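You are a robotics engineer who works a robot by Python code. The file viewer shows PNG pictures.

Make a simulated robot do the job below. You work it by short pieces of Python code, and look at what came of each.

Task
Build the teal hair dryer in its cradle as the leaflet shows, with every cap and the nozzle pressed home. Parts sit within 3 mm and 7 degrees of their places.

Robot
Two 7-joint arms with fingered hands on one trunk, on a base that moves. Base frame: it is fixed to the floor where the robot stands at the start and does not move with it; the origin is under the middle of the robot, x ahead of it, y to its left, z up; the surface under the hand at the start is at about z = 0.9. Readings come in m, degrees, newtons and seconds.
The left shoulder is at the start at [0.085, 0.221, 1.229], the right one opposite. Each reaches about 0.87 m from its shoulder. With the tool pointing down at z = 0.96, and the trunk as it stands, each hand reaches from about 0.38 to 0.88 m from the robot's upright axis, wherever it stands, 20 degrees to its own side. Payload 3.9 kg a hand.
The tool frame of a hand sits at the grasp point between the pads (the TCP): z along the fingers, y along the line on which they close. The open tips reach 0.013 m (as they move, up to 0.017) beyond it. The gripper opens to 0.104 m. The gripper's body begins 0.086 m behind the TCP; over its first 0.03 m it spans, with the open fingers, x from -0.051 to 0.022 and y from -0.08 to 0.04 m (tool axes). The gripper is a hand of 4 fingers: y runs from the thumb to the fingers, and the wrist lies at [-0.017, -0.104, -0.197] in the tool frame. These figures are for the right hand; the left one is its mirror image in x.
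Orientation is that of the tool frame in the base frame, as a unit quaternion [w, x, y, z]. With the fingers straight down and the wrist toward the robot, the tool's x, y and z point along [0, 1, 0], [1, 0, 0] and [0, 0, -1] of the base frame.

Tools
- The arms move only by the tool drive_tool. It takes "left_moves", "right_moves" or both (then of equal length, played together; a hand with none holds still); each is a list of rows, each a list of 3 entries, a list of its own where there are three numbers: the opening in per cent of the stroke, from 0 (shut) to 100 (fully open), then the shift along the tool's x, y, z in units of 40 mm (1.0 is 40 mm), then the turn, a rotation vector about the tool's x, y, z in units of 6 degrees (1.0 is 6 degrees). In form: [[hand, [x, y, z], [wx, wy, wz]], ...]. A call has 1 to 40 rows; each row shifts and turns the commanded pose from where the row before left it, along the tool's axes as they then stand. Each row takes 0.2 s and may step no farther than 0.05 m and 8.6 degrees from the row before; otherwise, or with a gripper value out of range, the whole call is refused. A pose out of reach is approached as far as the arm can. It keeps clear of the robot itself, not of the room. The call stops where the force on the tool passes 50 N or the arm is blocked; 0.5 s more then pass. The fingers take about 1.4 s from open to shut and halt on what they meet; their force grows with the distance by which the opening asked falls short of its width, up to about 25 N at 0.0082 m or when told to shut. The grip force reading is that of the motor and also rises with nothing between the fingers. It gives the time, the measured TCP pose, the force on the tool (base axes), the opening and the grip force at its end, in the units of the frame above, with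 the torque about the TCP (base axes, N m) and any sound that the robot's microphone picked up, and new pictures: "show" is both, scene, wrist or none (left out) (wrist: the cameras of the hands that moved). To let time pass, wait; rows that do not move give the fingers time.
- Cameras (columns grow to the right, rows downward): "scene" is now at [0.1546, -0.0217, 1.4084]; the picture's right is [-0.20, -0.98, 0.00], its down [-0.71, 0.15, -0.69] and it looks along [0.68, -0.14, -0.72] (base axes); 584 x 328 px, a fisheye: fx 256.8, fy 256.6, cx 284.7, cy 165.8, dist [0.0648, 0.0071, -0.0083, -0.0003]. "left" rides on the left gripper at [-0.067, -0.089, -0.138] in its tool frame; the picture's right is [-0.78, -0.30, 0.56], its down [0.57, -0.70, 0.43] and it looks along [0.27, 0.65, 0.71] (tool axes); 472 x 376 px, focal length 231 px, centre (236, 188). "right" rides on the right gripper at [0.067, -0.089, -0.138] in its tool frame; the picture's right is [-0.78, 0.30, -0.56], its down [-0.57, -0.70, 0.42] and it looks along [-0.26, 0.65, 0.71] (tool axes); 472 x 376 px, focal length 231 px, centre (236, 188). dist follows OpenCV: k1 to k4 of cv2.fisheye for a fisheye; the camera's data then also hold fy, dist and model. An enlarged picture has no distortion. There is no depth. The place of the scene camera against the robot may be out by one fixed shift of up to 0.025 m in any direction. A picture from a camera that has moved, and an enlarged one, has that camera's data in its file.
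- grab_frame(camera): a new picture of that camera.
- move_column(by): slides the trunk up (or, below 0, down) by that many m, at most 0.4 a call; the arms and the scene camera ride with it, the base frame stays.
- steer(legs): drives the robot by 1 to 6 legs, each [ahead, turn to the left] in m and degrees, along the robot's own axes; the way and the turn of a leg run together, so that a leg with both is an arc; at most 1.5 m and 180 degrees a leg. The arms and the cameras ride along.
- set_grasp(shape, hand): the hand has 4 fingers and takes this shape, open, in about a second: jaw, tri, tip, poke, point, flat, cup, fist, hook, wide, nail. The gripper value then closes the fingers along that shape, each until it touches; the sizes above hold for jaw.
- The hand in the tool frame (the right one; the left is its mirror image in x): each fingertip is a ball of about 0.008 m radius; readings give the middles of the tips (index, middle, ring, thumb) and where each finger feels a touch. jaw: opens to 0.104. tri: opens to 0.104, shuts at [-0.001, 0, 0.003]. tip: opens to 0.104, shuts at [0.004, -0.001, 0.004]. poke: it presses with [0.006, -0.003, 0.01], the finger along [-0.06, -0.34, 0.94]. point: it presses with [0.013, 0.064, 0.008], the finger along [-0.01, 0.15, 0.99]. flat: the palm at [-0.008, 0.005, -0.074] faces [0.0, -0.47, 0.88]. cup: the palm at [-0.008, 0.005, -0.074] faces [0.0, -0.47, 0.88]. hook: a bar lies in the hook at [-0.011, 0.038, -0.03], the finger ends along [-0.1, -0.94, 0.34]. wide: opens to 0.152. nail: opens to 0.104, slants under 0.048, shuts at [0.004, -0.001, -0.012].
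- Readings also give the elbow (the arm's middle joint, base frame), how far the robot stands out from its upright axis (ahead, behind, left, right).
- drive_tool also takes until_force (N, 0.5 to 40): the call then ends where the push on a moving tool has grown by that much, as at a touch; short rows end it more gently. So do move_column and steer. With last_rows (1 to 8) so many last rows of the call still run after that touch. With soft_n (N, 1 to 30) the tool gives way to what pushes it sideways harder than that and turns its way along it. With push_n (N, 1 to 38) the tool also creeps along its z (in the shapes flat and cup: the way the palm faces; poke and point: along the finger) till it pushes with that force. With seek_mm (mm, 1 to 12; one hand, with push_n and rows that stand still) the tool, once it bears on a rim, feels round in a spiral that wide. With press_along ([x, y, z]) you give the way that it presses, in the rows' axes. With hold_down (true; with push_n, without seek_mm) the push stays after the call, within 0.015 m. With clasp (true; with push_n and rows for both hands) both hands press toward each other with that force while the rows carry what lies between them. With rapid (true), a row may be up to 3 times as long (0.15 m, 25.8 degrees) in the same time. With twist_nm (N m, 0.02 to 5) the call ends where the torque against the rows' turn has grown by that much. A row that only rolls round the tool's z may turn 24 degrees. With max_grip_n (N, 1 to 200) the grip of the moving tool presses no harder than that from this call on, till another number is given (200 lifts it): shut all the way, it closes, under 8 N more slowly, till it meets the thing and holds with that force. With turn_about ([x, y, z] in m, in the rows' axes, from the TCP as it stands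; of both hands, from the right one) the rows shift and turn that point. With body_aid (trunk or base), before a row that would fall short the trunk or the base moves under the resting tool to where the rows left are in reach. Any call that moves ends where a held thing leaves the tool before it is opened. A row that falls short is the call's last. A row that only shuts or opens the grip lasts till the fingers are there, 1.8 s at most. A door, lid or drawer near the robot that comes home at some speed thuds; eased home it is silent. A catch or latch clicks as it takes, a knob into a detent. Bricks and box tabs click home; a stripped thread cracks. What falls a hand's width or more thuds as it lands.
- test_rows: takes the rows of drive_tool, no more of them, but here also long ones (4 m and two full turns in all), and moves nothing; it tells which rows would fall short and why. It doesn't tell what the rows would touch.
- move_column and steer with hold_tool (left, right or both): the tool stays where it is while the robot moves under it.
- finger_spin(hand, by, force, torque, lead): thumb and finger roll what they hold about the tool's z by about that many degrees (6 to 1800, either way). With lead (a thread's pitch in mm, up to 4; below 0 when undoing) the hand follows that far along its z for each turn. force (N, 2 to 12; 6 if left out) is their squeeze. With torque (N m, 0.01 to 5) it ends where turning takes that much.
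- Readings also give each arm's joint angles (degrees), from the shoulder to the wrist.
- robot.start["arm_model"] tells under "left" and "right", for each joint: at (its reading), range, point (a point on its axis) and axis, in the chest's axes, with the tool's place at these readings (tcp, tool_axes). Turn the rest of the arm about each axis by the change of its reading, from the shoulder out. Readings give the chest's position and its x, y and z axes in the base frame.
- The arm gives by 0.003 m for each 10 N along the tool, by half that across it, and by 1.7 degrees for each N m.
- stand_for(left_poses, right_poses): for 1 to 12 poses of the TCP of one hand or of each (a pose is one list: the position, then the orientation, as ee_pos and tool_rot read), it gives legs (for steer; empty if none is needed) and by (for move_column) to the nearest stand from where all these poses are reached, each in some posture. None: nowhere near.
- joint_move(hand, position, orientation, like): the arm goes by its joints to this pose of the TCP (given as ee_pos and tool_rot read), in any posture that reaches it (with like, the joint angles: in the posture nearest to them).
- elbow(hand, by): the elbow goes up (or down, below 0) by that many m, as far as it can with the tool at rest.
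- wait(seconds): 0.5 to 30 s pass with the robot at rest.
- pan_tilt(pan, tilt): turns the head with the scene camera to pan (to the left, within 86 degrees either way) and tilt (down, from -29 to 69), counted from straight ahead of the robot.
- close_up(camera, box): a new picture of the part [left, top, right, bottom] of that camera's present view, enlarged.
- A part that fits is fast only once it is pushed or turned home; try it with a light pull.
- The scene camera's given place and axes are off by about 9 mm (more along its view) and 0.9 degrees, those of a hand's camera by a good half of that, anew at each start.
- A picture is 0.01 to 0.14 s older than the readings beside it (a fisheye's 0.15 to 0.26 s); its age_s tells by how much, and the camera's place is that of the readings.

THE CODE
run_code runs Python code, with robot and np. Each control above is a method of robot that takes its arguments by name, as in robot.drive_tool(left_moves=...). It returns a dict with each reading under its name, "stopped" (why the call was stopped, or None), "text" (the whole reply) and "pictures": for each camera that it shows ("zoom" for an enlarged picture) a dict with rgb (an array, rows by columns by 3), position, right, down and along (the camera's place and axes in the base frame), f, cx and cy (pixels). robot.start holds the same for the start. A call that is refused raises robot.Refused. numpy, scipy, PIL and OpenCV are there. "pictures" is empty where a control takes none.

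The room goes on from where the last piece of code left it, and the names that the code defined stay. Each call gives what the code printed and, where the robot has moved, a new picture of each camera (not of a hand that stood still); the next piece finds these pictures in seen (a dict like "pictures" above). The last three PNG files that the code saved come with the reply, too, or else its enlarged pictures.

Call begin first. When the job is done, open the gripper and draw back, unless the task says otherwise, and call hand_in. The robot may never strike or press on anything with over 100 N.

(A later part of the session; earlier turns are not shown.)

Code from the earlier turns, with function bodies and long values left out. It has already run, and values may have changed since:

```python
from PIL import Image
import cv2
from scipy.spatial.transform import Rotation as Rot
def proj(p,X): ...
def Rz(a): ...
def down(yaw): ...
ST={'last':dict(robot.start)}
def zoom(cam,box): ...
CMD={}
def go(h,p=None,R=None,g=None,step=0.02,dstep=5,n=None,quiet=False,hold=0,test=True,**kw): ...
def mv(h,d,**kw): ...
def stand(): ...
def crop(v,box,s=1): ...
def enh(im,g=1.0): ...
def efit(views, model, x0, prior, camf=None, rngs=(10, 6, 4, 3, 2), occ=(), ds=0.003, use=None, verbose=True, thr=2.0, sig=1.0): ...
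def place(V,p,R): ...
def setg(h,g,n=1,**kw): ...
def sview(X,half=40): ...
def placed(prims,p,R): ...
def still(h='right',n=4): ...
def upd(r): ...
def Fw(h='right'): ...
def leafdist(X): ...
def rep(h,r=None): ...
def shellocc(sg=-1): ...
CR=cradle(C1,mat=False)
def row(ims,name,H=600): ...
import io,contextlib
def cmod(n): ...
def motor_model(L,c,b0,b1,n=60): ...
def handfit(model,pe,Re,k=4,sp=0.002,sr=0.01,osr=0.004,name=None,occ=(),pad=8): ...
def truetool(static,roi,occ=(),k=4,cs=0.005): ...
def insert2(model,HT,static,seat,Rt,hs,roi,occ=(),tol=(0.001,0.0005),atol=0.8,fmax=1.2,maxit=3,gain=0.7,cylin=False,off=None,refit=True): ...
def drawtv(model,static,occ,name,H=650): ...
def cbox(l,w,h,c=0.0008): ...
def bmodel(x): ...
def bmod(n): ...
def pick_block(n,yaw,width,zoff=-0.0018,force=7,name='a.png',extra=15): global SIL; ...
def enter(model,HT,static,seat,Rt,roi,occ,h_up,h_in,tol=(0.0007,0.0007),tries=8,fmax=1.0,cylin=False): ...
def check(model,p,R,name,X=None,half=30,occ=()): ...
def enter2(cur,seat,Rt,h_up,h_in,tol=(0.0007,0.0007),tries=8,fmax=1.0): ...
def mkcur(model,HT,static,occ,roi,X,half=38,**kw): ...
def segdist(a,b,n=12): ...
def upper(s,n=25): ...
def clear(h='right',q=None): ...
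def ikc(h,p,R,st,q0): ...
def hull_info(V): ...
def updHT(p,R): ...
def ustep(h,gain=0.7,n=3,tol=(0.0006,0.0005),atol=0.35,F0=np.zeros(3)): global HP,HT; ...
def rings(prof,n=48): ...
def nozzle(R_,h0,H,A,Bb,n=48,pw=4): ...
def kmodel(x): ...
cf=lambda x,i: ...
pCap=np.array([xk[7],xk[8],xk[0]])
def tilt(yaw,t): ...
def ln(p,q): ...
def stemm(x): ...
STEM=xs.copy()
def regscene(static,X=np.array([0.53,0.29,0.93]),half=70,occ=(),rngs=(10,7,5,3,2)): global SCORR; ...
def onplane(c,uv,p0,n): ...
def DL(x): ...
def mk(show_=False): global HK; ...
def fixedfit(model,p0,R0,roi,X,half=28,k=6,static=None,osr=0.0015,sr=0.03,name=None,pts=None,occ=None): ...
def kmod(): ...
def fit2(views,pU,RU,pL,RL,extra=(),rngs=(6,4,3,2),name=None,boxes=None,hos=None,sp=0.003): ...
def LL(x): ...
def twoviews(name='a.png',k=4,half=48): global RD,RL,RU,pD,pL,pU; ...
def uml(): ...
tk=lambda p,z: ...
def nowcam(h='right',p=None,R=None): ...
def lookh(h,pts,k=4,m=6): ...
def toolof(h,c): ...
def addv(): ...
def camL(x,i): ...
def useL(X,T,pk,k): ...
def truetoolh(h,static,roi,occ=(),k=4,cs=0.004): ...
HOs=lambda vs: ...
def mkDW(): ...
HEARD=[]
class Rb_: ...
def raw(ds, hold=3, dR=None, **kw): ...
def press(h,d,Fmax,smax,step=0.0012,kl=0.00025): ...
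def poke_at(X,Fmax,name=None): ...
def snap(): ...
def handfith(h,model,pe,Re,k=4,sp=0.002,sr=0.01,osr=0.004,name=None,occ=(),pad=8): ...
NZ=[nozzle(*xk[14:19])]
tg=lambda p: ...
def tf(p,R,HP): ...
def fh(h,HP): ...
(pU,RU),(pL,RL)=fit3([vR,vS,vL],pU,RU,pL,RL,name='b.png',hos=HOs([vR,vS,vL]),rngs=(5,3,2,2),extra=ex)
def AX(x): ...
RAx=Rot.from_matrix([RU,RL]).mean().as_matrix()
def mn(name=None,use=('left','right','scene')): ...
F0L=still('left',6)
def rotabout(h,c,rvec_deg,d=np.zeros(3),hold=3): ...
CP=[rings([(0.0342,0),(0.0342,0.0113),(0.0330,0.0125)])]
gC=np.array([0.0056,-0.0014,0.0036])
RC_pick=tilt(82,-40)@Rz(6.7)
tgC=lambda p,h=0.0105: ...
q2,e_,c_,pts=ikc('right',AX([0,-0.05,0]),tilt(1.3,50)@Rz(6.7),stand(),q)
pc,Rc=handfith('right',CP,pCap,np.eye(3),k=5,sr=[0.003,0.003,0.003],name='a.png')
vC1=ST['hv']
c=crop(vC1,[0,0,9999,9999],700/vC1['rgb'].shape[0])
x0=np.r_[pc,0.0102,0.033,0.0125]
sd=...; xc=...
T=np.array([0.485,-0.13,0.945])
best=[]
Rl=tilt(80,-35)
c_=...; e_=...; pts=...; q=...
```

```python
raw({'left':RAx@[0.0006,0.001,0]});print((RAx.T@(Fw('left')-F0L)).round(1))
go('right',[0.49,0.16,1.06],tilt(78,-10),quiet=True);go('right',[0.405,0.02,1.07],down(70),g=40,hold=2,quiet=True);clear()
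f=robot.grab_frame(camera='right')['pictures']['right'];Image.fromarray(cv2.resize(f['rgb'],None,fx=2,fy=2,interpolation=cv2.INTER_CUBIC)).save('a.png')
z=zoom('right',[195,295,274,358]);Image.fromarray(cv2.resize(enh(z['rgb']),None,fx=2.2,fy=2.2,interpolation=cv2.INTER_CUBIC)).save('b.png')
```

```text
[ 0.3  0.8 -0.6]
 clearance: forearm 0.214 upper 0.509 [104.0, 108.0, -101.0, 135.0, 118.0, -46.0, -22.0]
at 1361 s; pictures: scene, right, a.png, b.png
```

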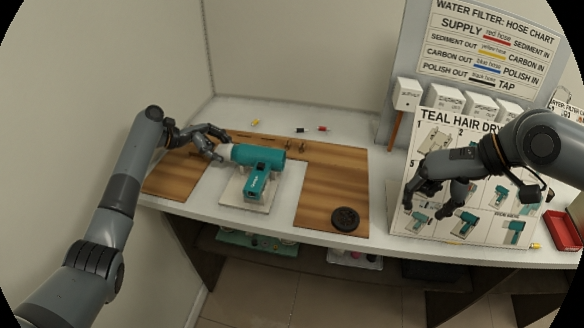

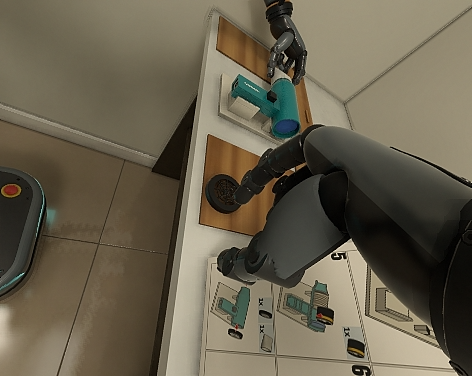

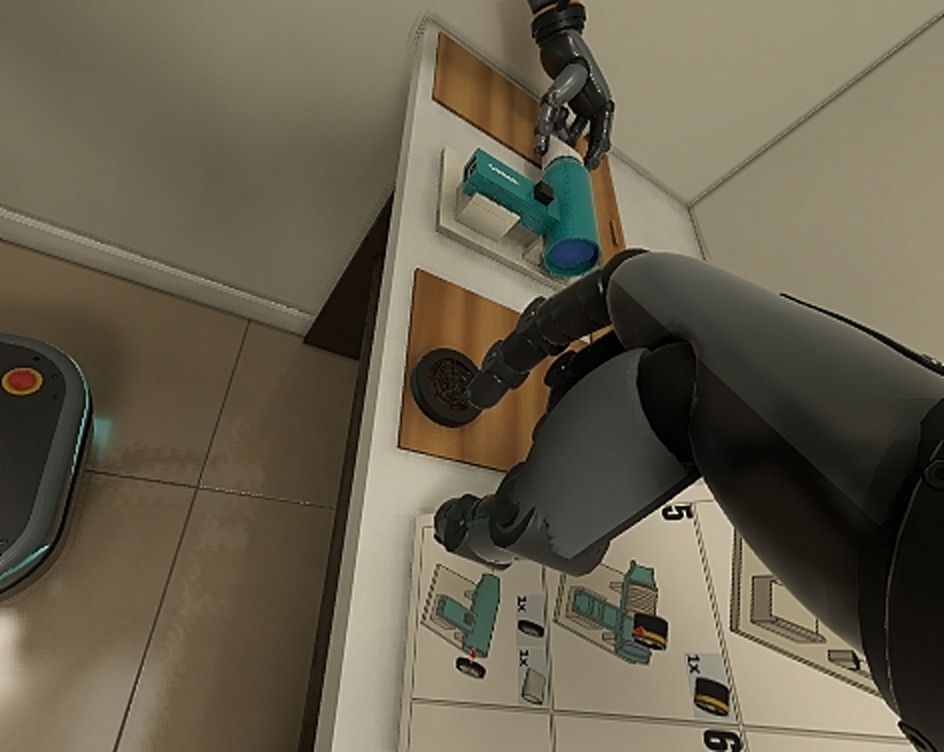

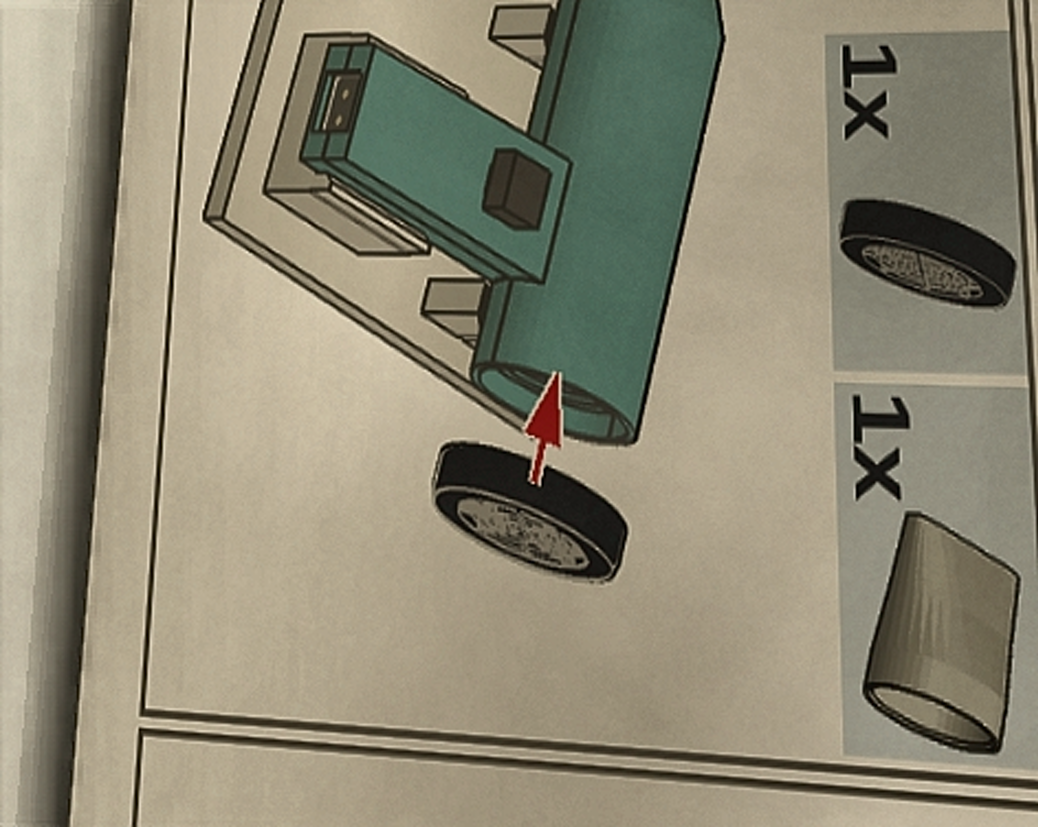

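```python
CP=[rings([(0.0342,0),(0.0342,0.0095),(0.0333,0.0125)])]
RC_pick=tilt(91.0,-40)@Rz(6.7)
go('right',[0.49,0.16,1.06],tilt(80,-10),g=85,quiet=True)
go('right',tgC(pCap)+[0,0,0.05],RC_pick,quiet=True);clear()
go('right',tgC(pCap+[-0.001,0.001,0])+[0,0,0.02],hold=2,step=0.008)
pc,Rc=handfith('right',CP,pCap,np.eye(3),k=5,sr=[0.003,0.003,0.003]);print((pc-pCap)*1000)
go('right',tgC(pc,0.0135),hold=3,step=0.005);clear()
pc,Rc=handfith('right',CP,pc,np.eye(3),k=4,sr=[0.003,0.003,0.003],osr=0.003,name='a.png',pad=30);print((pc-pCap)*1000)
t=np.array(ST['last']['right_fingertips']);pt,Rt=CMD['right'];print([((pt+Rt@t[i]-pc)*1000).round(1) for i in range(4)])
```

```text
clearance: forearm 0.163 upper 0.372 [67.0, 81.0, -95.0, 129.0, 4.0, -25.0, 33.0]
right p [0.4766 0.1411 0.9397] err [ 0.3 -2.5 -0.7] F [ 0.  -0.3 -0.1] w 0.0885 gf 0.0 elb [ 0.23 -0.26  1.22] leaf 0.36  
n [152] med [0.12]
pose [0.4758 0.1439 0.9042] [ 0.1  -0.12  0.01] sd [0.14 0.09 0.08] [0.07 0.07 0.17]
[0.4874 2.0091 0.7291]
right p [0.4777 0.142  0.925 ] err [-0.2 -2.6  0.9] F [ 0.1  0.2 -0.2] w 0.0885 gf 0.1 elb [ 0.23 -0.26  1.21] leaf 0.35  
 clearance: forearm 0.138 upper 0.351 [58.0, 76.0, -91.0, 123.0, -5.0, -24.0, 36.0]
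n [134] med [0.1]
pose [0.4765 0.1435 0.9034] [ 0.09 -0.11  0.  ] sd [0.19 0.14 0.1 ] [0.09 0.08 0.17]
[ 1.1586  1.6538 -0.0462]
[array([-0.8, 53. , 14.3]), array([-20. ,  -4.6,  62.4]), array([-10.4,  -9.9,  81.3]), array([ -0.9, -51.2,  14.5])]
at 1369 s; pictures: scene, right, a.png
```

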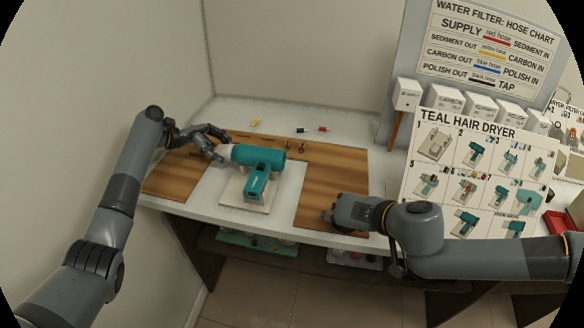

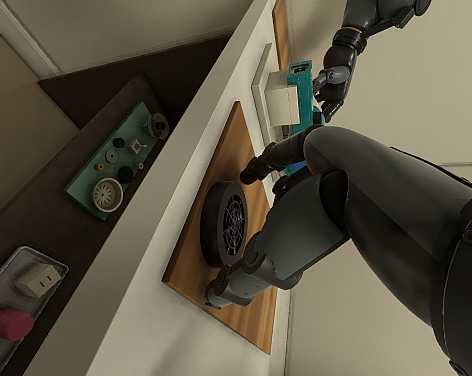

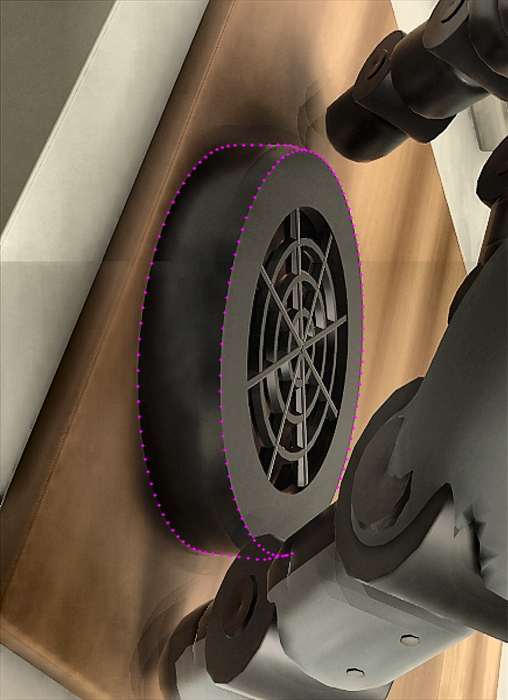

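```python
setg('right',75);F0=still('right',5);raw({'right':[0.0007,-0.0003,-0.002]})
for i in range(7):
    raw({'right':[0,0,-0.0008]});F=Fw('right')-F0;print(F.round(1),ST['last'].get('right_touch'))
    if F[2]>0.7 or ST['last'].get('right_touch'): break
pc,Rc=handfith('right',CP,pc,np.eye(3),k=4,sr=[0.003,0.003,0.003],osr=0.003,name='a.png',pad=30)
t=np.array(ST['last']['right_fingertips']);pt,Rt=CMD['right'];print([((pt+Rt@t[i]-pc)*1000).round(1) for i in (0,3)])
```

```text
[-0.2  0.   0.1] None
[0.3 0.2 0.5] None
[0.4 0.4 1. ] [[0.0159, 0.0507, 0.0118], None, None, None]
n [120] med [0.1]
pose [0.4765 0.1433 0.9024] [ 0.05 -0.09  0.  ] sd [0.21 0.17 0.12] [0.09 0.09 0.17]
[array([-0.2, 47.4, 10.5]), array([  0.3, -46.3,  11.1])]
at 1377 s; pictures: scene, right, a.png
```

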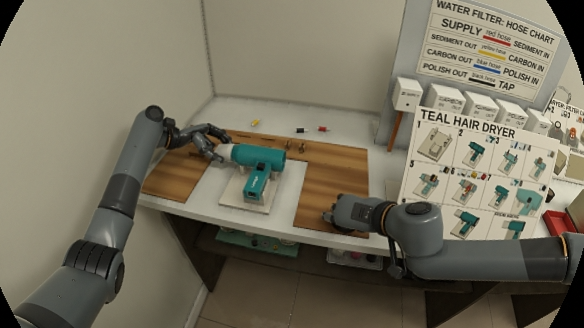

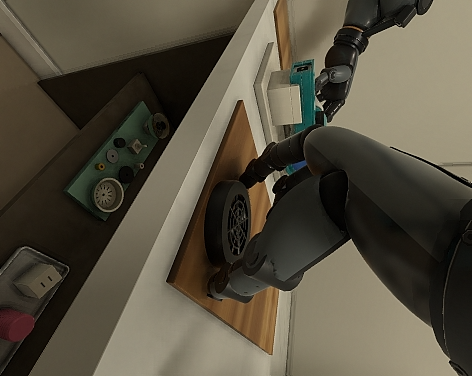

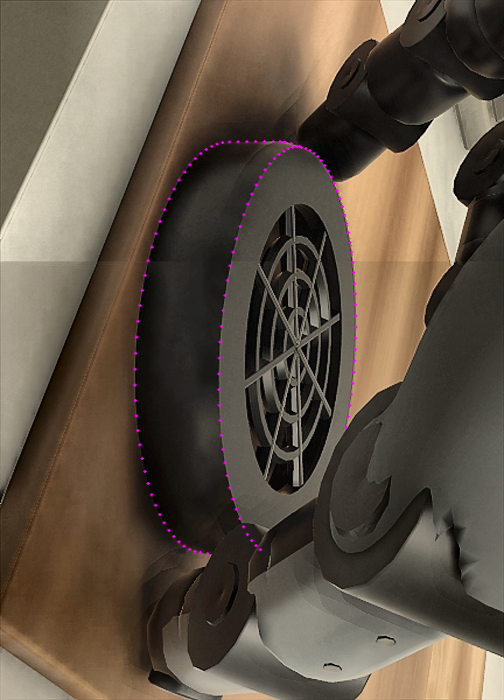

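```python
rotabout('right',pc+[0,0.047,0.0105],[0.5,0,0]);print((Fw('right')-F0).round(1),ST['last'].get('right_touch'))
setg('right',68,max_grip_n=4);still();setg('right',0,max_grip_n=4);still();rep('right')
setg('right',0,max_grip_n=7);still();rep('right');print(ST['last']['right_fingertips'])
mv('right',[0,0,0.010],step=0.003,hold=3)
pc,Rc=handfith('right',CP,pc+[0,0,0.01],np.eye(3),k=4,sr=[0.05,0.05,0.003],osr=0.003,name='a.png',pad=30)
pt,Rt=CMD['right'];HC=(Rt.T@(pc-pt),Rt.T@Rc);t=np.array(ST['last']['right_fingertips']);print([((Rc.T@(pt+Rt@t[i]-pc))*1000).round(1) for i in (0,3)])
```

```text
!! stopped in row 3 (right hand): the held thing left the tool; the commanded pose is now the measured one []
[-0.5  0.1  3. ] None
right p [0.4792 0.1419 0.9213] err [ 0.6 -2.4  2. ] F [-0.   0.1  0.9] w 0.0679 gf 4.4 elb [ 0.23 -0.26  1.21] leaf 0.35 [[0.012, 0.0357, 0.0056], None, None, [0.0011, -0.0339, 0.0021]] 
right p [0.4792 0.1419 0.9214] err [ 0.6 -2.4  2.1] F [-0.1  0.4  1.1] w 0.0671 gf 7.0 elb [ 0.23 -0.26  1.21] leaf 0.35 [[0.0119, 0.036, 0.0046], None, None, [0.0022, -0.034, 0.0022]] 
[[0.0104, 0.0391, 0.0051], [-0.0108, -0.0023, -0.0564], [-0.0297, -0.0041, -0.0641], [-0.0011, -0.0404, 0.0026]]
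right p [0.4797 0.1418 0.9308] err [ 1.1 -2.5  1.5] F [ 0.1 -0.1 -0.2] w 0.067 gf 7.2 elb [ 0.23 -0.26  1.21] leaf 0.35 [[0.012, 0.0336, 0.0047], None, None, [0.0014, -0.0344, 0.0022]] 
n [97] med [0.07]
pose [0.4758 0.1444 0.9122] [-0.46 -0.9   0.01] sd [0.3  0.28 0.17] [0.15 0.12 0.17]
[array([ 1.1, 39.9, 10.2]), array([  2.6, -40.4,  12.1])]
at 1386 s; pictures: scene, right, a.png
```

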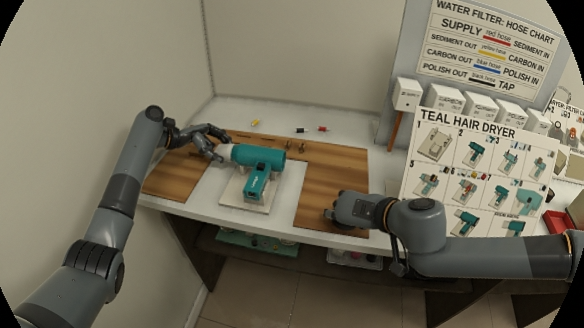

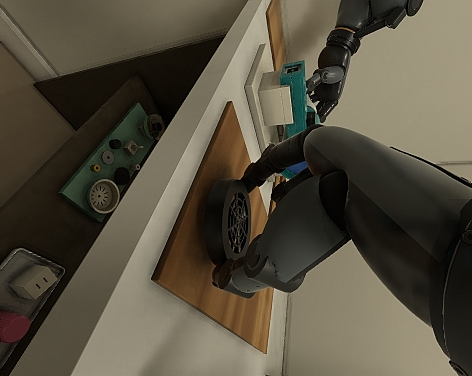

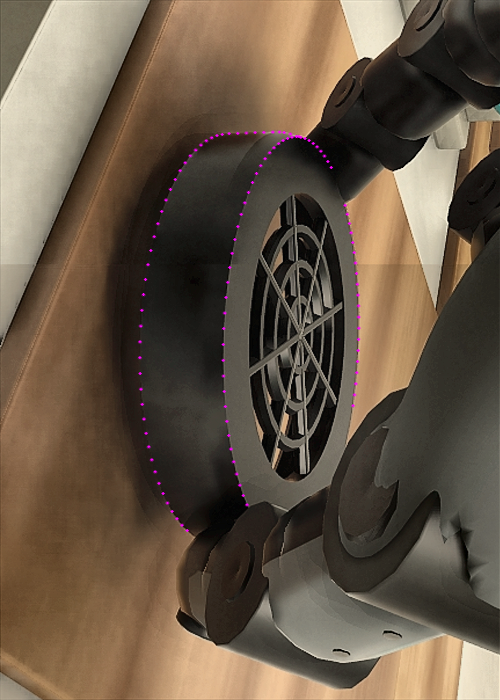

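```python
def capin(name=None):
    global HC
    pe,Re=fh('right',HC)
    with contextlib.redirect_stdout(io.StringIO()): pc,Rc=handfith('right',CP,pe,Re,k=4,sr=0.05,osr=0.002,name=name,pad=20)
    pt,Rt=CMD['right'];n_=Rt.T@Rc[:,2];ax=np.cross(HC[1][:,2],n_);H2=(Rt.T@(pc-pt),Rot.from_rotvec(ax).as_matrix()@HC[1])
    print('t',ST['last']['clock'],'d(cap axes)',(HC0[1].T@(H2[0]-HC0[0])*1000).round(2),'tilt',np.degrees(HC0[1].T@np.cross(HC0[1][:,2],H2[1][:,2])).round(2),ST['last']['right_width']);HC=H2
HC0=HC
for i in range(3):
    upd(robot.wait(seconds=8));capin('a.png')
rep('left')
```

```text
t 1393.8 d(cap axes) [0.11 0.02 0.04] tilt [-0.1  -0.07 -0.  ] 0.0669
t 1401.8 d(cap axes) [-0.2   0.03 -0.09] tilt [0.19 0.11 0.  ] 0.0669
t 1409.8 d(cap axes) [ 0.04  0.1  -0.07] tilt [ 0.06  0.01 -0.  ] 0.0669
left p [0.5885 0.493  0.9565] err [-0.3 -0.6 -2.3] F [ 0.1  0.  -0.7] w 0.0424 gf 9.7 elb [0.15 0.53 1.05] leaf 0.60 [[-0.0085, 0.0253, 0.0042], [0.0091, 0.0225, 0.0023], None, [-0.0006, -0.0254, 0.0016]]
at 1410 s; pictures: scene, a.png
```

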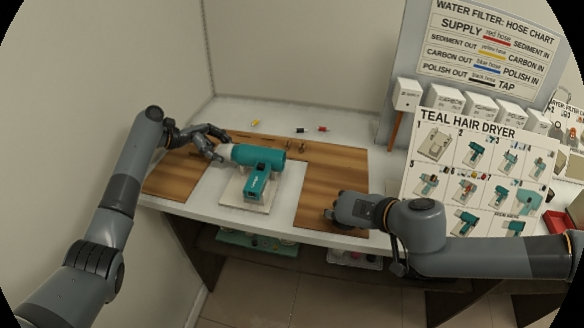

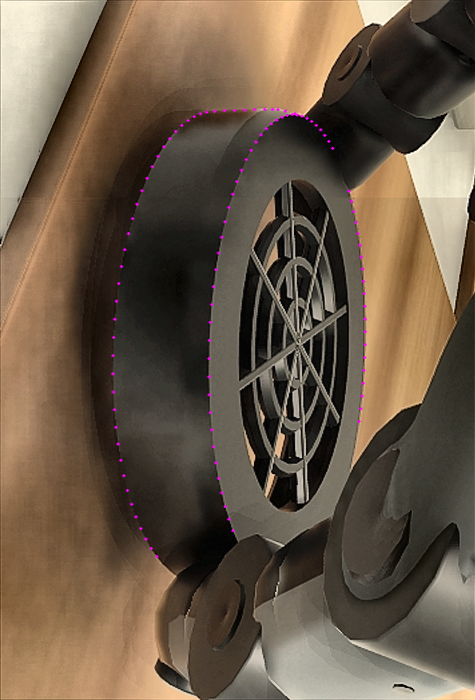

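```python
Mc=np.array([[0,1,0],[0,0,-1],[-1,0,0.]]);print(np.linalg.det(Mc))
RCt=RAx@Mc@Rz(-1.7)
pt,Rt=tf(AX([0,-0.0451-0.025,0]),RCt,HC);print(pt,Rt.round(2),(tilt(1.3,50)@Rz(6.7)).round(2))
way=[([0.485,0.15,0.975],CMD['right'][1]),([0.53,0.21,0.99],tilt(48,3)@Rz(6.7)),(pt+[-0.01,-0.025,0.015],Rt),(pt,Rt)]
q=ST['last']['right_joint angles']
for p,R in way:
    q,e_,c_,pts=ikc('right',p,R,stand(),q);print(q.round(),round(e_,4),round(c_,3),pts[3].round(2),pts[5].round(2))
for p,R in way[:3]:
    go('right',p,R,step=0.01,dstep=3.5,quiet=True);clear()
still();rep('right');capin('a.png')
```

```text
1.0
[0.5928 0.2809 0.9492] [[ 0.12  0.99 -0.01]
 [ 0.62 -0.06  0.78]
 [ 0.77 -0.1  -0.62]] [[ 0.1   0.99 -0.02]
 [ 0.64 -0.05  0.77]
 [ 0.76 -0.09 -0.64]]
[ 67.  79. -94. 128.   6. -25.  32.] 0.0 0.158 [ 0.23 -0.26  1.24] [0.36 0.04 1.13]
[ 78.  61. -83. 110.  64. -45.  47.] 0.0 0.143 [ 0.3  -0.18  1.25] [0.47 0.12 1.19]
[ 42.  46. -55.  99.  33. -37. 102.] 0.0 0.095 [ 0.26 -0.17  1.08] [0.48 0.1  1.08]
[ 44.  40. -56.  93.  31. -36. 102.] 0.0 0.097 [ 0.27 -0.15  1.07] [0.49 0.12 1.07]
 clearance: forearm 0.158 upper 0.369 [68.0, 80.0, -94.0, 128.0, 7.0, -24.0, 32.0]
 clearance: forearm 0.142 upper 0.324 [84.0, 61.0, -91.0, 110.0, 65.0, -41.0, 49.0]
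 clearance: forearm 0.092 upper 0.273 [52.0, 52.0, -68.0, 99.0, 31.0, -30.0, 116.0]
right p [0.5831 0.2546 0.9665] err [ 0.3 -1.3  2.3] F [-0.3 -0.3 -0.1] w 0.0666 gf 6.7 elb [ 0.28 -0.19  1.13] leaf 0.27 [[0.0109, 0.034, 0.0037], None, None, [0.0019, -0.0335, 0.002]] 
t 1421.3 d(cap axes) [-0.03  0.14 -0.11] tilt [ 0.08  0.03 -0.  ] 0.0666
at 1421 s; pictures: scene, right, a.png
```

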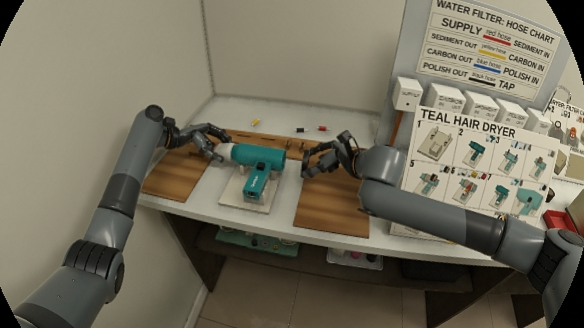

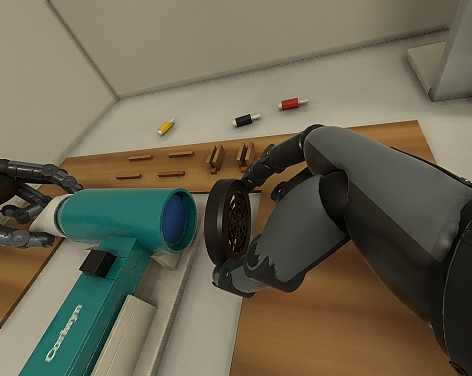

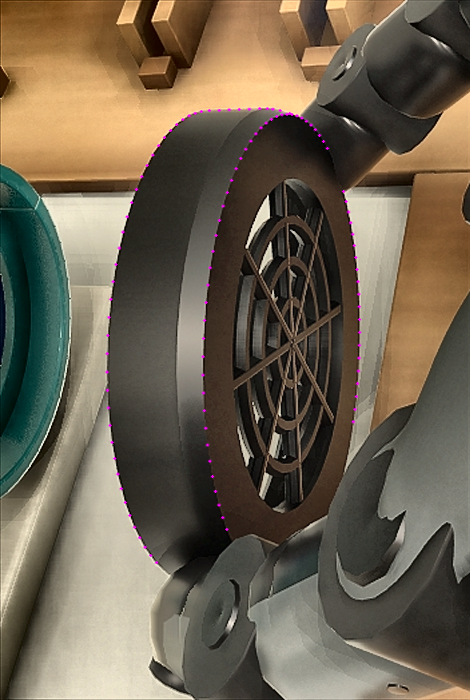

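```python
pt,Rt=tf(AX([0,-0.0451-0.010,0]),RCt,HC)
go('right',pt+[0,-0.008,0],Rt,step=0.008,quiet=True);go('right',pt,step=0.004,hold=2);clear()
RRe=np.array([AX([a,b,z]) for a in(-0.11,0.04) for b in(-0.07,0.05) for z in(-0.045,0.037)])
pe,Re=fh('right',HC);NZw=placed(NZ,*ST['noz'])
vR=lookh('right',RRe,4);vS=sview(AX([-0.04,0.0,0]),46)
(pU,RU),(pL,RL)=fit3([vR,vS],pU,RU,pL,RL,hos=HOs([vR,vS]),rngs=(5,3,2,2),extra=placed(CP,pe,Re)+NZw)
pD,RD=pU.copy(),RU.copy();seatK=DL([STEM[0],STEM[1],STEM[4]-0.0073+0.00605]);DWall=mkDW();RAx=Rot.from_matrix([RU,RL]).mean().as_matrix();RCt=RAx@Mc@Rz(-1.7)
def mc(name=None,vs=None):
    pe,Re=fh('right',HC);A=place(CP[0],pe,Re)
    vs=vs or [lookh('right',RRe,4),sview(AX([-0.03,-0.02,0]),30)]
    with contextlib.redirect_stdout(io.StringIO()):
        pc,Rc,dr=jointh(vs,CR+DWall,CP,pe,Re,objocc=CP,statocc=placed(shellocc(1),pU,RU)+placed(shellocc(-1),pL,RL)+NZw,sp=0.003,sr=0.02,osr=0.002,rngs=(5,3,2))
    e=RAx.T@(pc-AX([0,-0.0451,0]));er=np.degrees(RAx.T@np.cross(RCt[:,2],Rc[:,2]));pt,Rt=toolof('right',ST['vv'][0])
    print('cap a,b,z',(e*1000).round(2),'tilt',er.round(1),'inhand',((Rc.T@(pc-pt-Rt@HC[0]))*1000).round(1),'tool-cmd',((pt-CMD['right'][0])*1000).round(1));ST['cap']=(pc,Rc)
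    if name: dr(name,np.r_[A,[AX([a,-0.01,z]) for a in(-0.03,0.03) for z in(-0.03,0.03)]],H=750)
    return e,er
e,er=mc('a.png')
```

```text
right p [0.5929 0.2949 0.9507] err [ 0.5 -0.9  1.4] F [-0.1  0.2 -0.1] w 0.0666 gf 6.8 elb [ 0.29 -0.14  1.11] leaf 0.25 [[0.011, 0.0334, 0.0046], None, None, [0.002, -0.034, 0.002]] 
 clearance: forearm 0.103 upper 0.254 [53.0, 44.0, -69.0, 92.0, 29.0, -30.0, 116.0]
[(0, 0, 257, 0.36), (0, 1, 394, 0.31), (0, 2, 69, 0.25), (1, 0, 753, 0.38), (1, 1, 474, 0.36), (1, 2, 203, 0.54)]
U [-0.27 -2.17  1.28] [ 1.13 -0.15 -1.15]
L [-0.13 -1.86  1.29] [ 1.13 -0.16 -0.69]
U-L at rear,nose,handle end [array([-0.5, -0.3,  0. ]), array([ 0.7, -0.3,  0. ]), array([-0.1,  0.8,  0. ])]
cap a,b,z [  0.92 -12.93   0.9 ] tilt [-0.4 -0.   0.6] inhand [ 0.3  0.3 -0.2] tool-cmd [ 0.2 -4.1  1.3]
at 1424 s; pictures: scene, right, a.png
```

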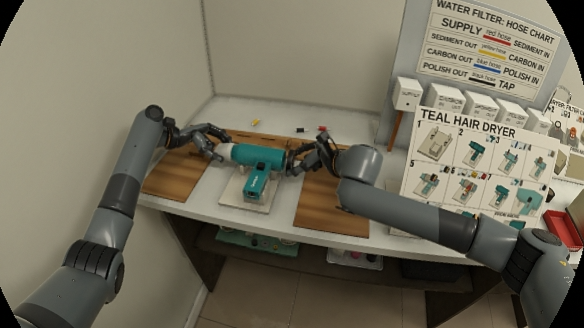

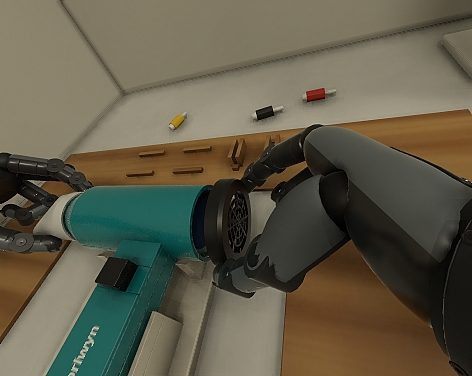

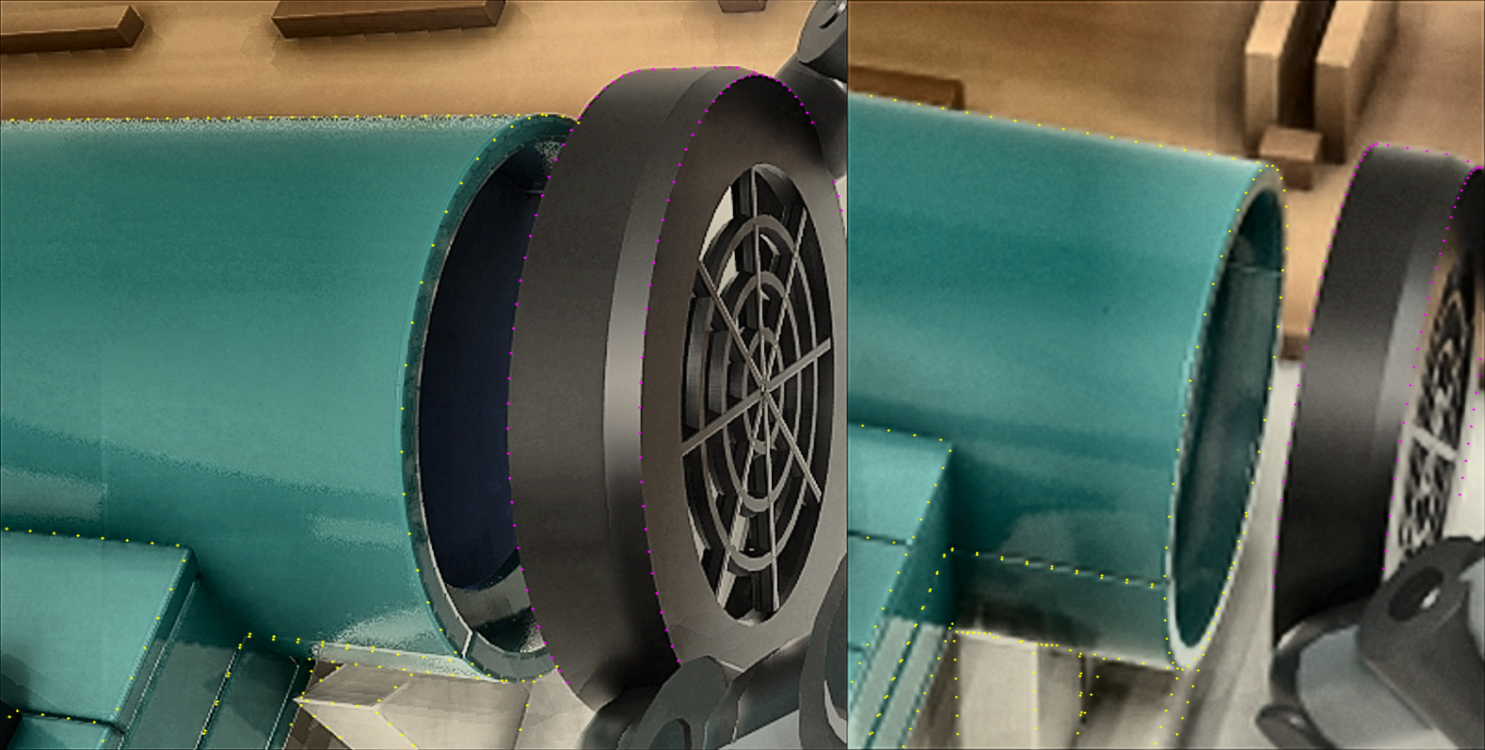

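```python
F0R=still('right',6)
rotabout('right',ST['cap'][0],RAx@[0.3,0,-0.5],RAx@[-0.0008,0.005,-0.0008],hold=0);raw({'right':RAx@[0,0.0045,0]});e,er=mc()
for it in range(10):
    c=np.array([-e[0],0,-e[2]]);off=np.abs(c).max();c=np.where(abs(c)>0.0003,c*0.7,0)
    adv=0.0015 if (e[1]<-0.003 or off<0.0008 or e[1]>0.001) else 0
    raw({'right':RAx@(c+[0,adv,0])});F=RAx.T@(Fw('right')-F0R);print('F',F.round(1),'L',(RAx.T@(Fw('left')-F0L)).round(1));e,er=mc('a.png')
    if F[1]<-0.9 or np.hypot(F[0],F[2])>1.3 or e[1]>0.006: break
```

```text
cap a,b,z [ 0.3  -4.15 -1.1 ] tilt [-0.3 -0.   0.1] inhand [ 0.4  0.4 -0.3] tool-cmd [ 0.2 -4.9  0.2]
F [0.1 0.1 0.1] L [ 0.2 -0.5 -0.8]
cap a,b,z [ 0.35 -2.63 -0.04] tilt [-0.3  0.   0.1] inhand [ 0.3  0.3 -0.2] tool-cmd [ 0.5 -4.8  0.4]
F [ 0.1  0.3 -0. ] L [ 0.4  0.  -0.6]
cap a,b,z [ 0.27 -1.52 -0.29] tilt [-0.3  0.   0.1] inhand [ 0.2  0.3 -0.2] tool-cmd [ 0.6 -5.1  0.1]
F [ 0.3 -0.1 -0.2] L [ 0.  -0.3 -0.5]
cap a,b,z [-0.51  0.5  -0.94] tilt [-0.3  0.   0.1] inhand [ 0.2  0.2 -0.2] tool-cmd [-0.1 -4.6 -0.6]
F [ 0.1 -0.2 -0.2] L [ 0.4 -0.2 -0.5]
cap a,b,z [-0.06  0.81  0.09] tilt [-0.4 -0.   0.1] inhand [ 0.2  0.2 -0.1] tool-cmd [-0.  -4.3 -0.2]
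F [ 0.2  0.2 -0. ] L [-0.1 -0.2 -0.8]
cap a,b,z [0.01 1.95 0.68] tilt [-0.3  0.   0.1] inhand [ 0.2  0.2 -0.1] tool-cmd [ 0.  -4.7  0.4]
F [ 0.1  0.2 -0.2] L [-0.1  0.  -0.7]
cap a,b,z [-0.13  4.02  0.31] tilt [-0.4  0.   0.1] inhand [ 0.2  0.2 -0.1] tool-cmd [-0.1 -4.   0.4]
F [-0.1 -0.  -0. ] L [ 0.4  0.  -0.6]
cap a,b,z [-0.05  5.05 -0.07] tilt [-0.4 -0.   0. ] inhand [ 0.2  0.2 -0.1] tool-cmd [-0.  -4.5  0.3]
F [-0.1 -0.2 -0.2] L [-0.1 -0.3 -0.7]
cap a,b,z [-0.29  7.13 -0.35] tilt [-0.4 -0.   0. ] inhand [ 0.1  0.1 -0. ] tool-cmd [-0.2 -3.9 -0.1]
at 1438 s; pictures: scene, right, a.png
```

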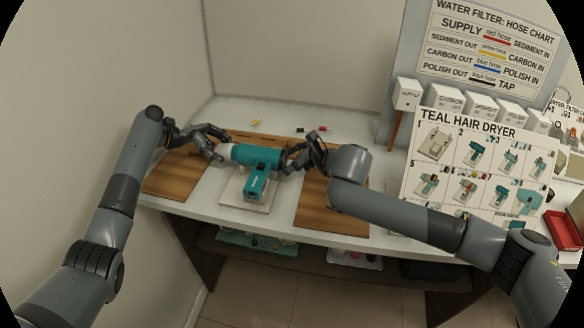

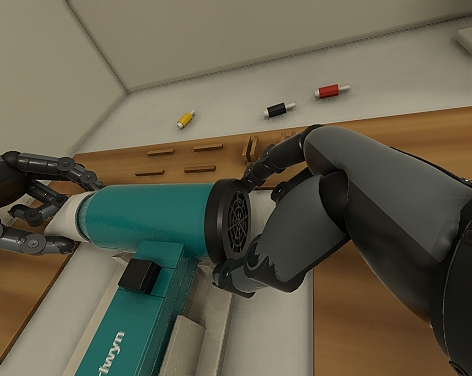

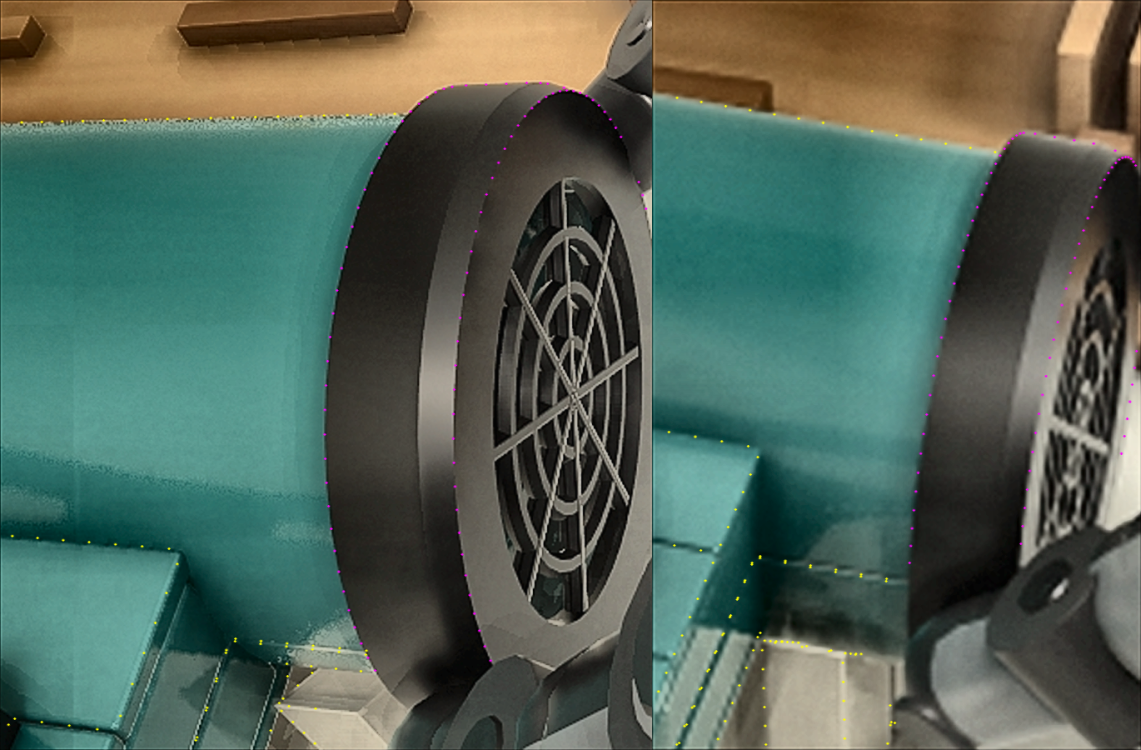

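```python
bd=RAx[:,1].copy()
raw({'left':[0,0,-0.0008]});
for i in range(6):
    raw({'right':bd*0.001});FR=RAx.T@(Fw('right')-F0R);print('R',FR.round(1))
    if FR[1]<-0.8: break
setg('right',0,max_grip_n=11);setg('left',0,max_grip_n=13)
def both(dR=np.zeros(3),dL=np.zeros(3),hold=3):
    raw({'right':dR,'left':dL},hold=hold);FR=RAx.T@(Fw('right')-F0R);FL=RAx.T@(Fw('left')-F0L)
    print('R',FR.round(1),'L',FL.round(1),'w',ST['last']['right_width'],ST['last']['left_width']);return FR,FL
FR,FL=both()
def latc(F,k=0.00025,th=0.7):
    l=np.array([F[0],0,F[2]]);return RAx@(np.where(abs(l)>th,l,0)*k)
n0=len(HEARD)
for i in range(14):
    fr,fl=-FR[1],FL[1]
    sr=0.0007 if fr<fl+1.5 else 0;sl=0.0007 if fl<fr-0.5 else 0
    FR,FL=both(bd*sr+latc(FR),-bd*sl+latc(FL))
    if min(-FR[1],FL[1])>6 or len(HEARD)>=n0+2 or max(-FR[1],FL[1])>9: break
e,er=mc('a.png');print(HEARD)
```

```text
R [0.  0.3 0.2]
R [-0. -1.  0.]
R [ 0.1 -2.  -0.3] L [-0.   1.6 -0.9] w 0.0651 0.0414
R [ 0.1 -1.3 -0.2] L [-0.  1. -1.] w 0.0651 0.0414
R [ 0.7 -2.   0.3] L [ 0.2  1.5 -0.9] w 0.0651 0.0414
R [ 0.3 -2.7  0.4] L [ 0.1  2.1 -0.8] w 0.0651 0.0417
R [-0.  -3.8  1. ] L [ 0.8  3.4 -0.5] w 0.065 0.0416
R [-0.2 -4.4 -0.2] L [ 0.1  3.9 -0.6] w 0.065 0.0414
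R [ 0.2 -6.5 -0.3] L [-1.   5.7 -0.7] w 0.0654 0.0416
R [-0.1 -6.7 -0.5] L [-0.5  6.6 -0.6] w 0.0637 0.0415
cap a,b,z [-0.24  9.89  1.31] tilt [-0.5 -0.   0. ] inhand [-0.4 -0.5  1.7] tool-cmd [ 0.4 -6.3  0.7]
[]
at 1455 s; pictures: scene, right, a.png
```

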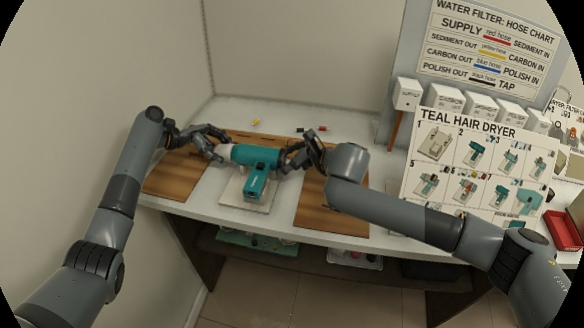

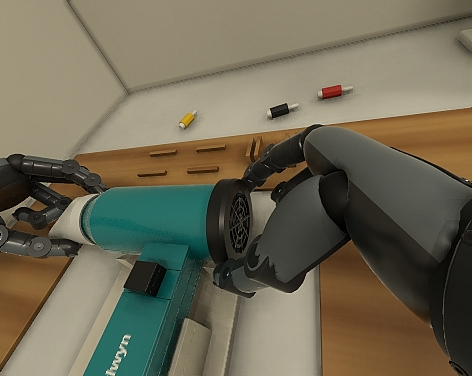

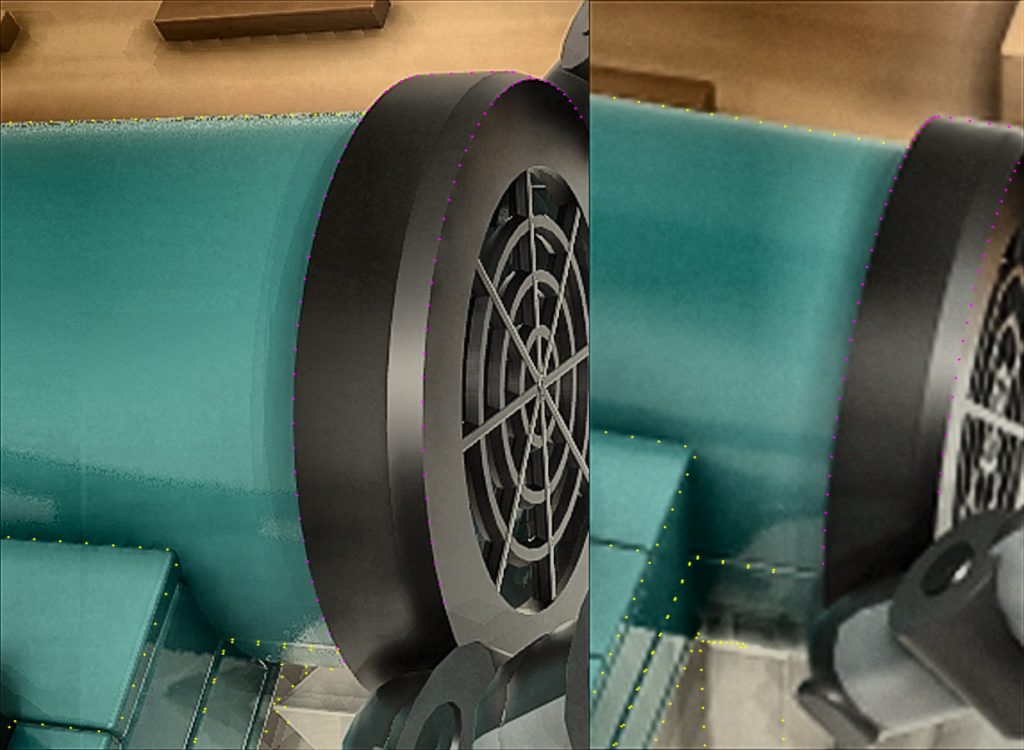

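```python
HC=(HC[0]+HC[1]@np.array([-0.0004,-0.0005,0.0017]),HC[1])
setg('right',0,max_grip_n=16);setg('left',0,max_grip_n=17)
FR,FL=both([0,0,-0.0007],[0,0,-0.0004])
for i in range(12):
    fr,fl=-FR[1],FL[1]
    sr=0.0007 if fr<fl+1.0 else 0;sl=0.0007 if fl<fr+0.2 else 0
    FR,FL=both(bd*sr+latc(FR),-bd*sl+latc(FL))
    if min(-FR[1],FL[1])>12.5 or len(HEARD)>=n0+2 or max(-FR[1],FL[1])>15: break
e,er=mc('a.png');print(HEARD);print(ST['last'].get('right_touch'),ST['last'].get('left_touch'))
```

```text
R [-0.4 -6.8 -0.5] L [-0.3  6.9 -0.5] w 0.0629 0.0409
R [ 0.2 -6.7 -0.2] L [ 0.1  6.4 -0.7] w 0.0629 0.041
R [-0.4 -8.4 -0.2] L [ 0.2  8.1 -1. ] w 0.0629 0.041
R [ 0.6 -8.9  0.8] L [-0.3  8.3 -0.4] w 0.0622 0.041
R [  0.5 -10.    0.3] L [-0.5  9.3 -1. ] w 0.0622 0.041
R [  0.  -10.4   0.5] L [ 0.  10.3 -0.7] w 0.0625 0.0409
R [  0.2 -11.1   0.1] L [-0.2 11.2 -0.7] w 0.0624 0.0409
R [ -0.9 -12.3   1.4] L [-1.1 12.2 -0.1] w 0.0618 0.041
R [ -1.1 -13.7   0.7] L [-0.1 12.9 -0.3] w 0.0627 0.0407
cap a,b,z [ 1.19 14.02 -2.77] tilt [-0.6  0.   0.5] inhand [-0.7 -0.1  1.3] tool-cmd [ 2.2 -6.3 -3.8]
[]
[[0.0104, 0.0342, 0.0031], None, None, [0.0013, -0.0341, 0.0016]] [[-0.0089, 0.0248, 0.0049], [0.0095, 0.0225, 0.0019], None, [-0.0011, -0.0248, 0.002]]
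at 1468 s; pictures: scene, a.png
```

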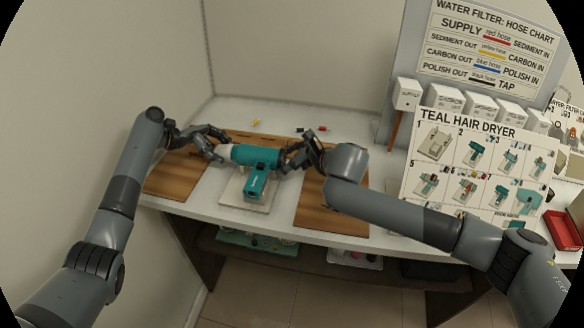

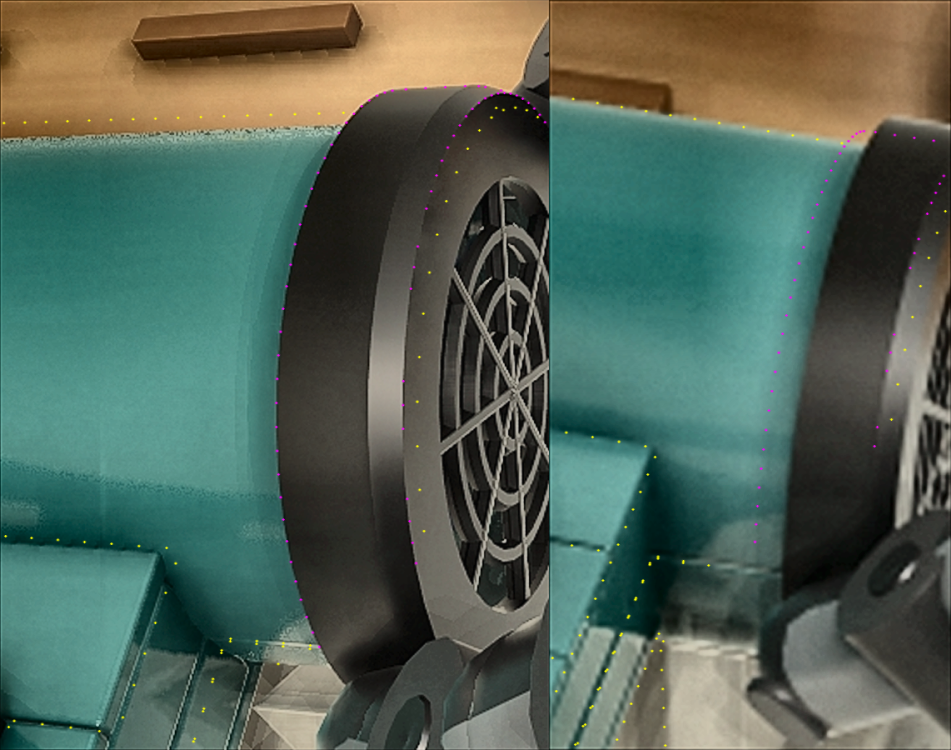

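```python
def snapall():
    return enh(sview(AX([-0.02,0.05,0]),40)['rgb'])
im0=snapall();totR=totL=0
for i in range(24):
    fr,fl=-FR[1],FL[1]
    big=min(fr,fl)>5
    sr=(0.0014 if big else 0.0007)*(fr>fl-1.0);sl=(0.0009 if big else 0.0006)*(fl>fr-0.8)
    FR,FL=both(-bd*sr+latc(FR),bd*sl+latc(FL));totR+=sr;totL+=sl
    if max(fr,fl)<0.6:
        nz=globals().get('nz',0)+1
    if min(FR[1],-FL[1])>2.5 or max(FR[1],-FL[1])>4 or globals().get('nz',0)>=5: break
print(totR,totL);nz=0
row([im0,snapall()],'a.png',700)
```

```text
R [ -0.6 -12.3   1.2] L [ 0.1 11.9 -0.7] w 0.0628 0.0409
R [ -0.1 -10.3  -0.3] L [ 0.9 10.6  0.9] w 0.0628 0.0414
R [ 0.  -9.  -0.2] L [-0.1  8.5 -0.8] w 0.0628 0.0407
R [ 0.4 -6.4  0.4] L [-0.1  6.5 -1. ] w 0.0625 0.0411
R [ 0.5 -4.2 -0.1] L [-0.1  4.4 -0.6] w 0.0627 0.041
R [-0.6 -3.8 -0.9] L [-0.1  4.2 -0.2] w 0.0631 0.0408
R [ 0.6 -1.8  0.5] L [0.6 3.  0. ] w 0.0637 0.0404
R [ 1.2 -1.1  0.2] L [-0.1  1.   0.2] w 0.0637 0.0408
R [ 0.1 -0.5 -1.2] L [-0.2  0.2  0.1] w 0.0637 0.0409
R [ 0.6  2.4 -1.3] L [-0.5 -2.1  0.9] w 0.064 0.0404
R [ 0.8  3.2 -0.8] L [-0.1 -2.9  1.2] w 0.0638 0.0407
0.010499999999999997 0.0081
at 1482 s; pictures: scene, right, a.png
```

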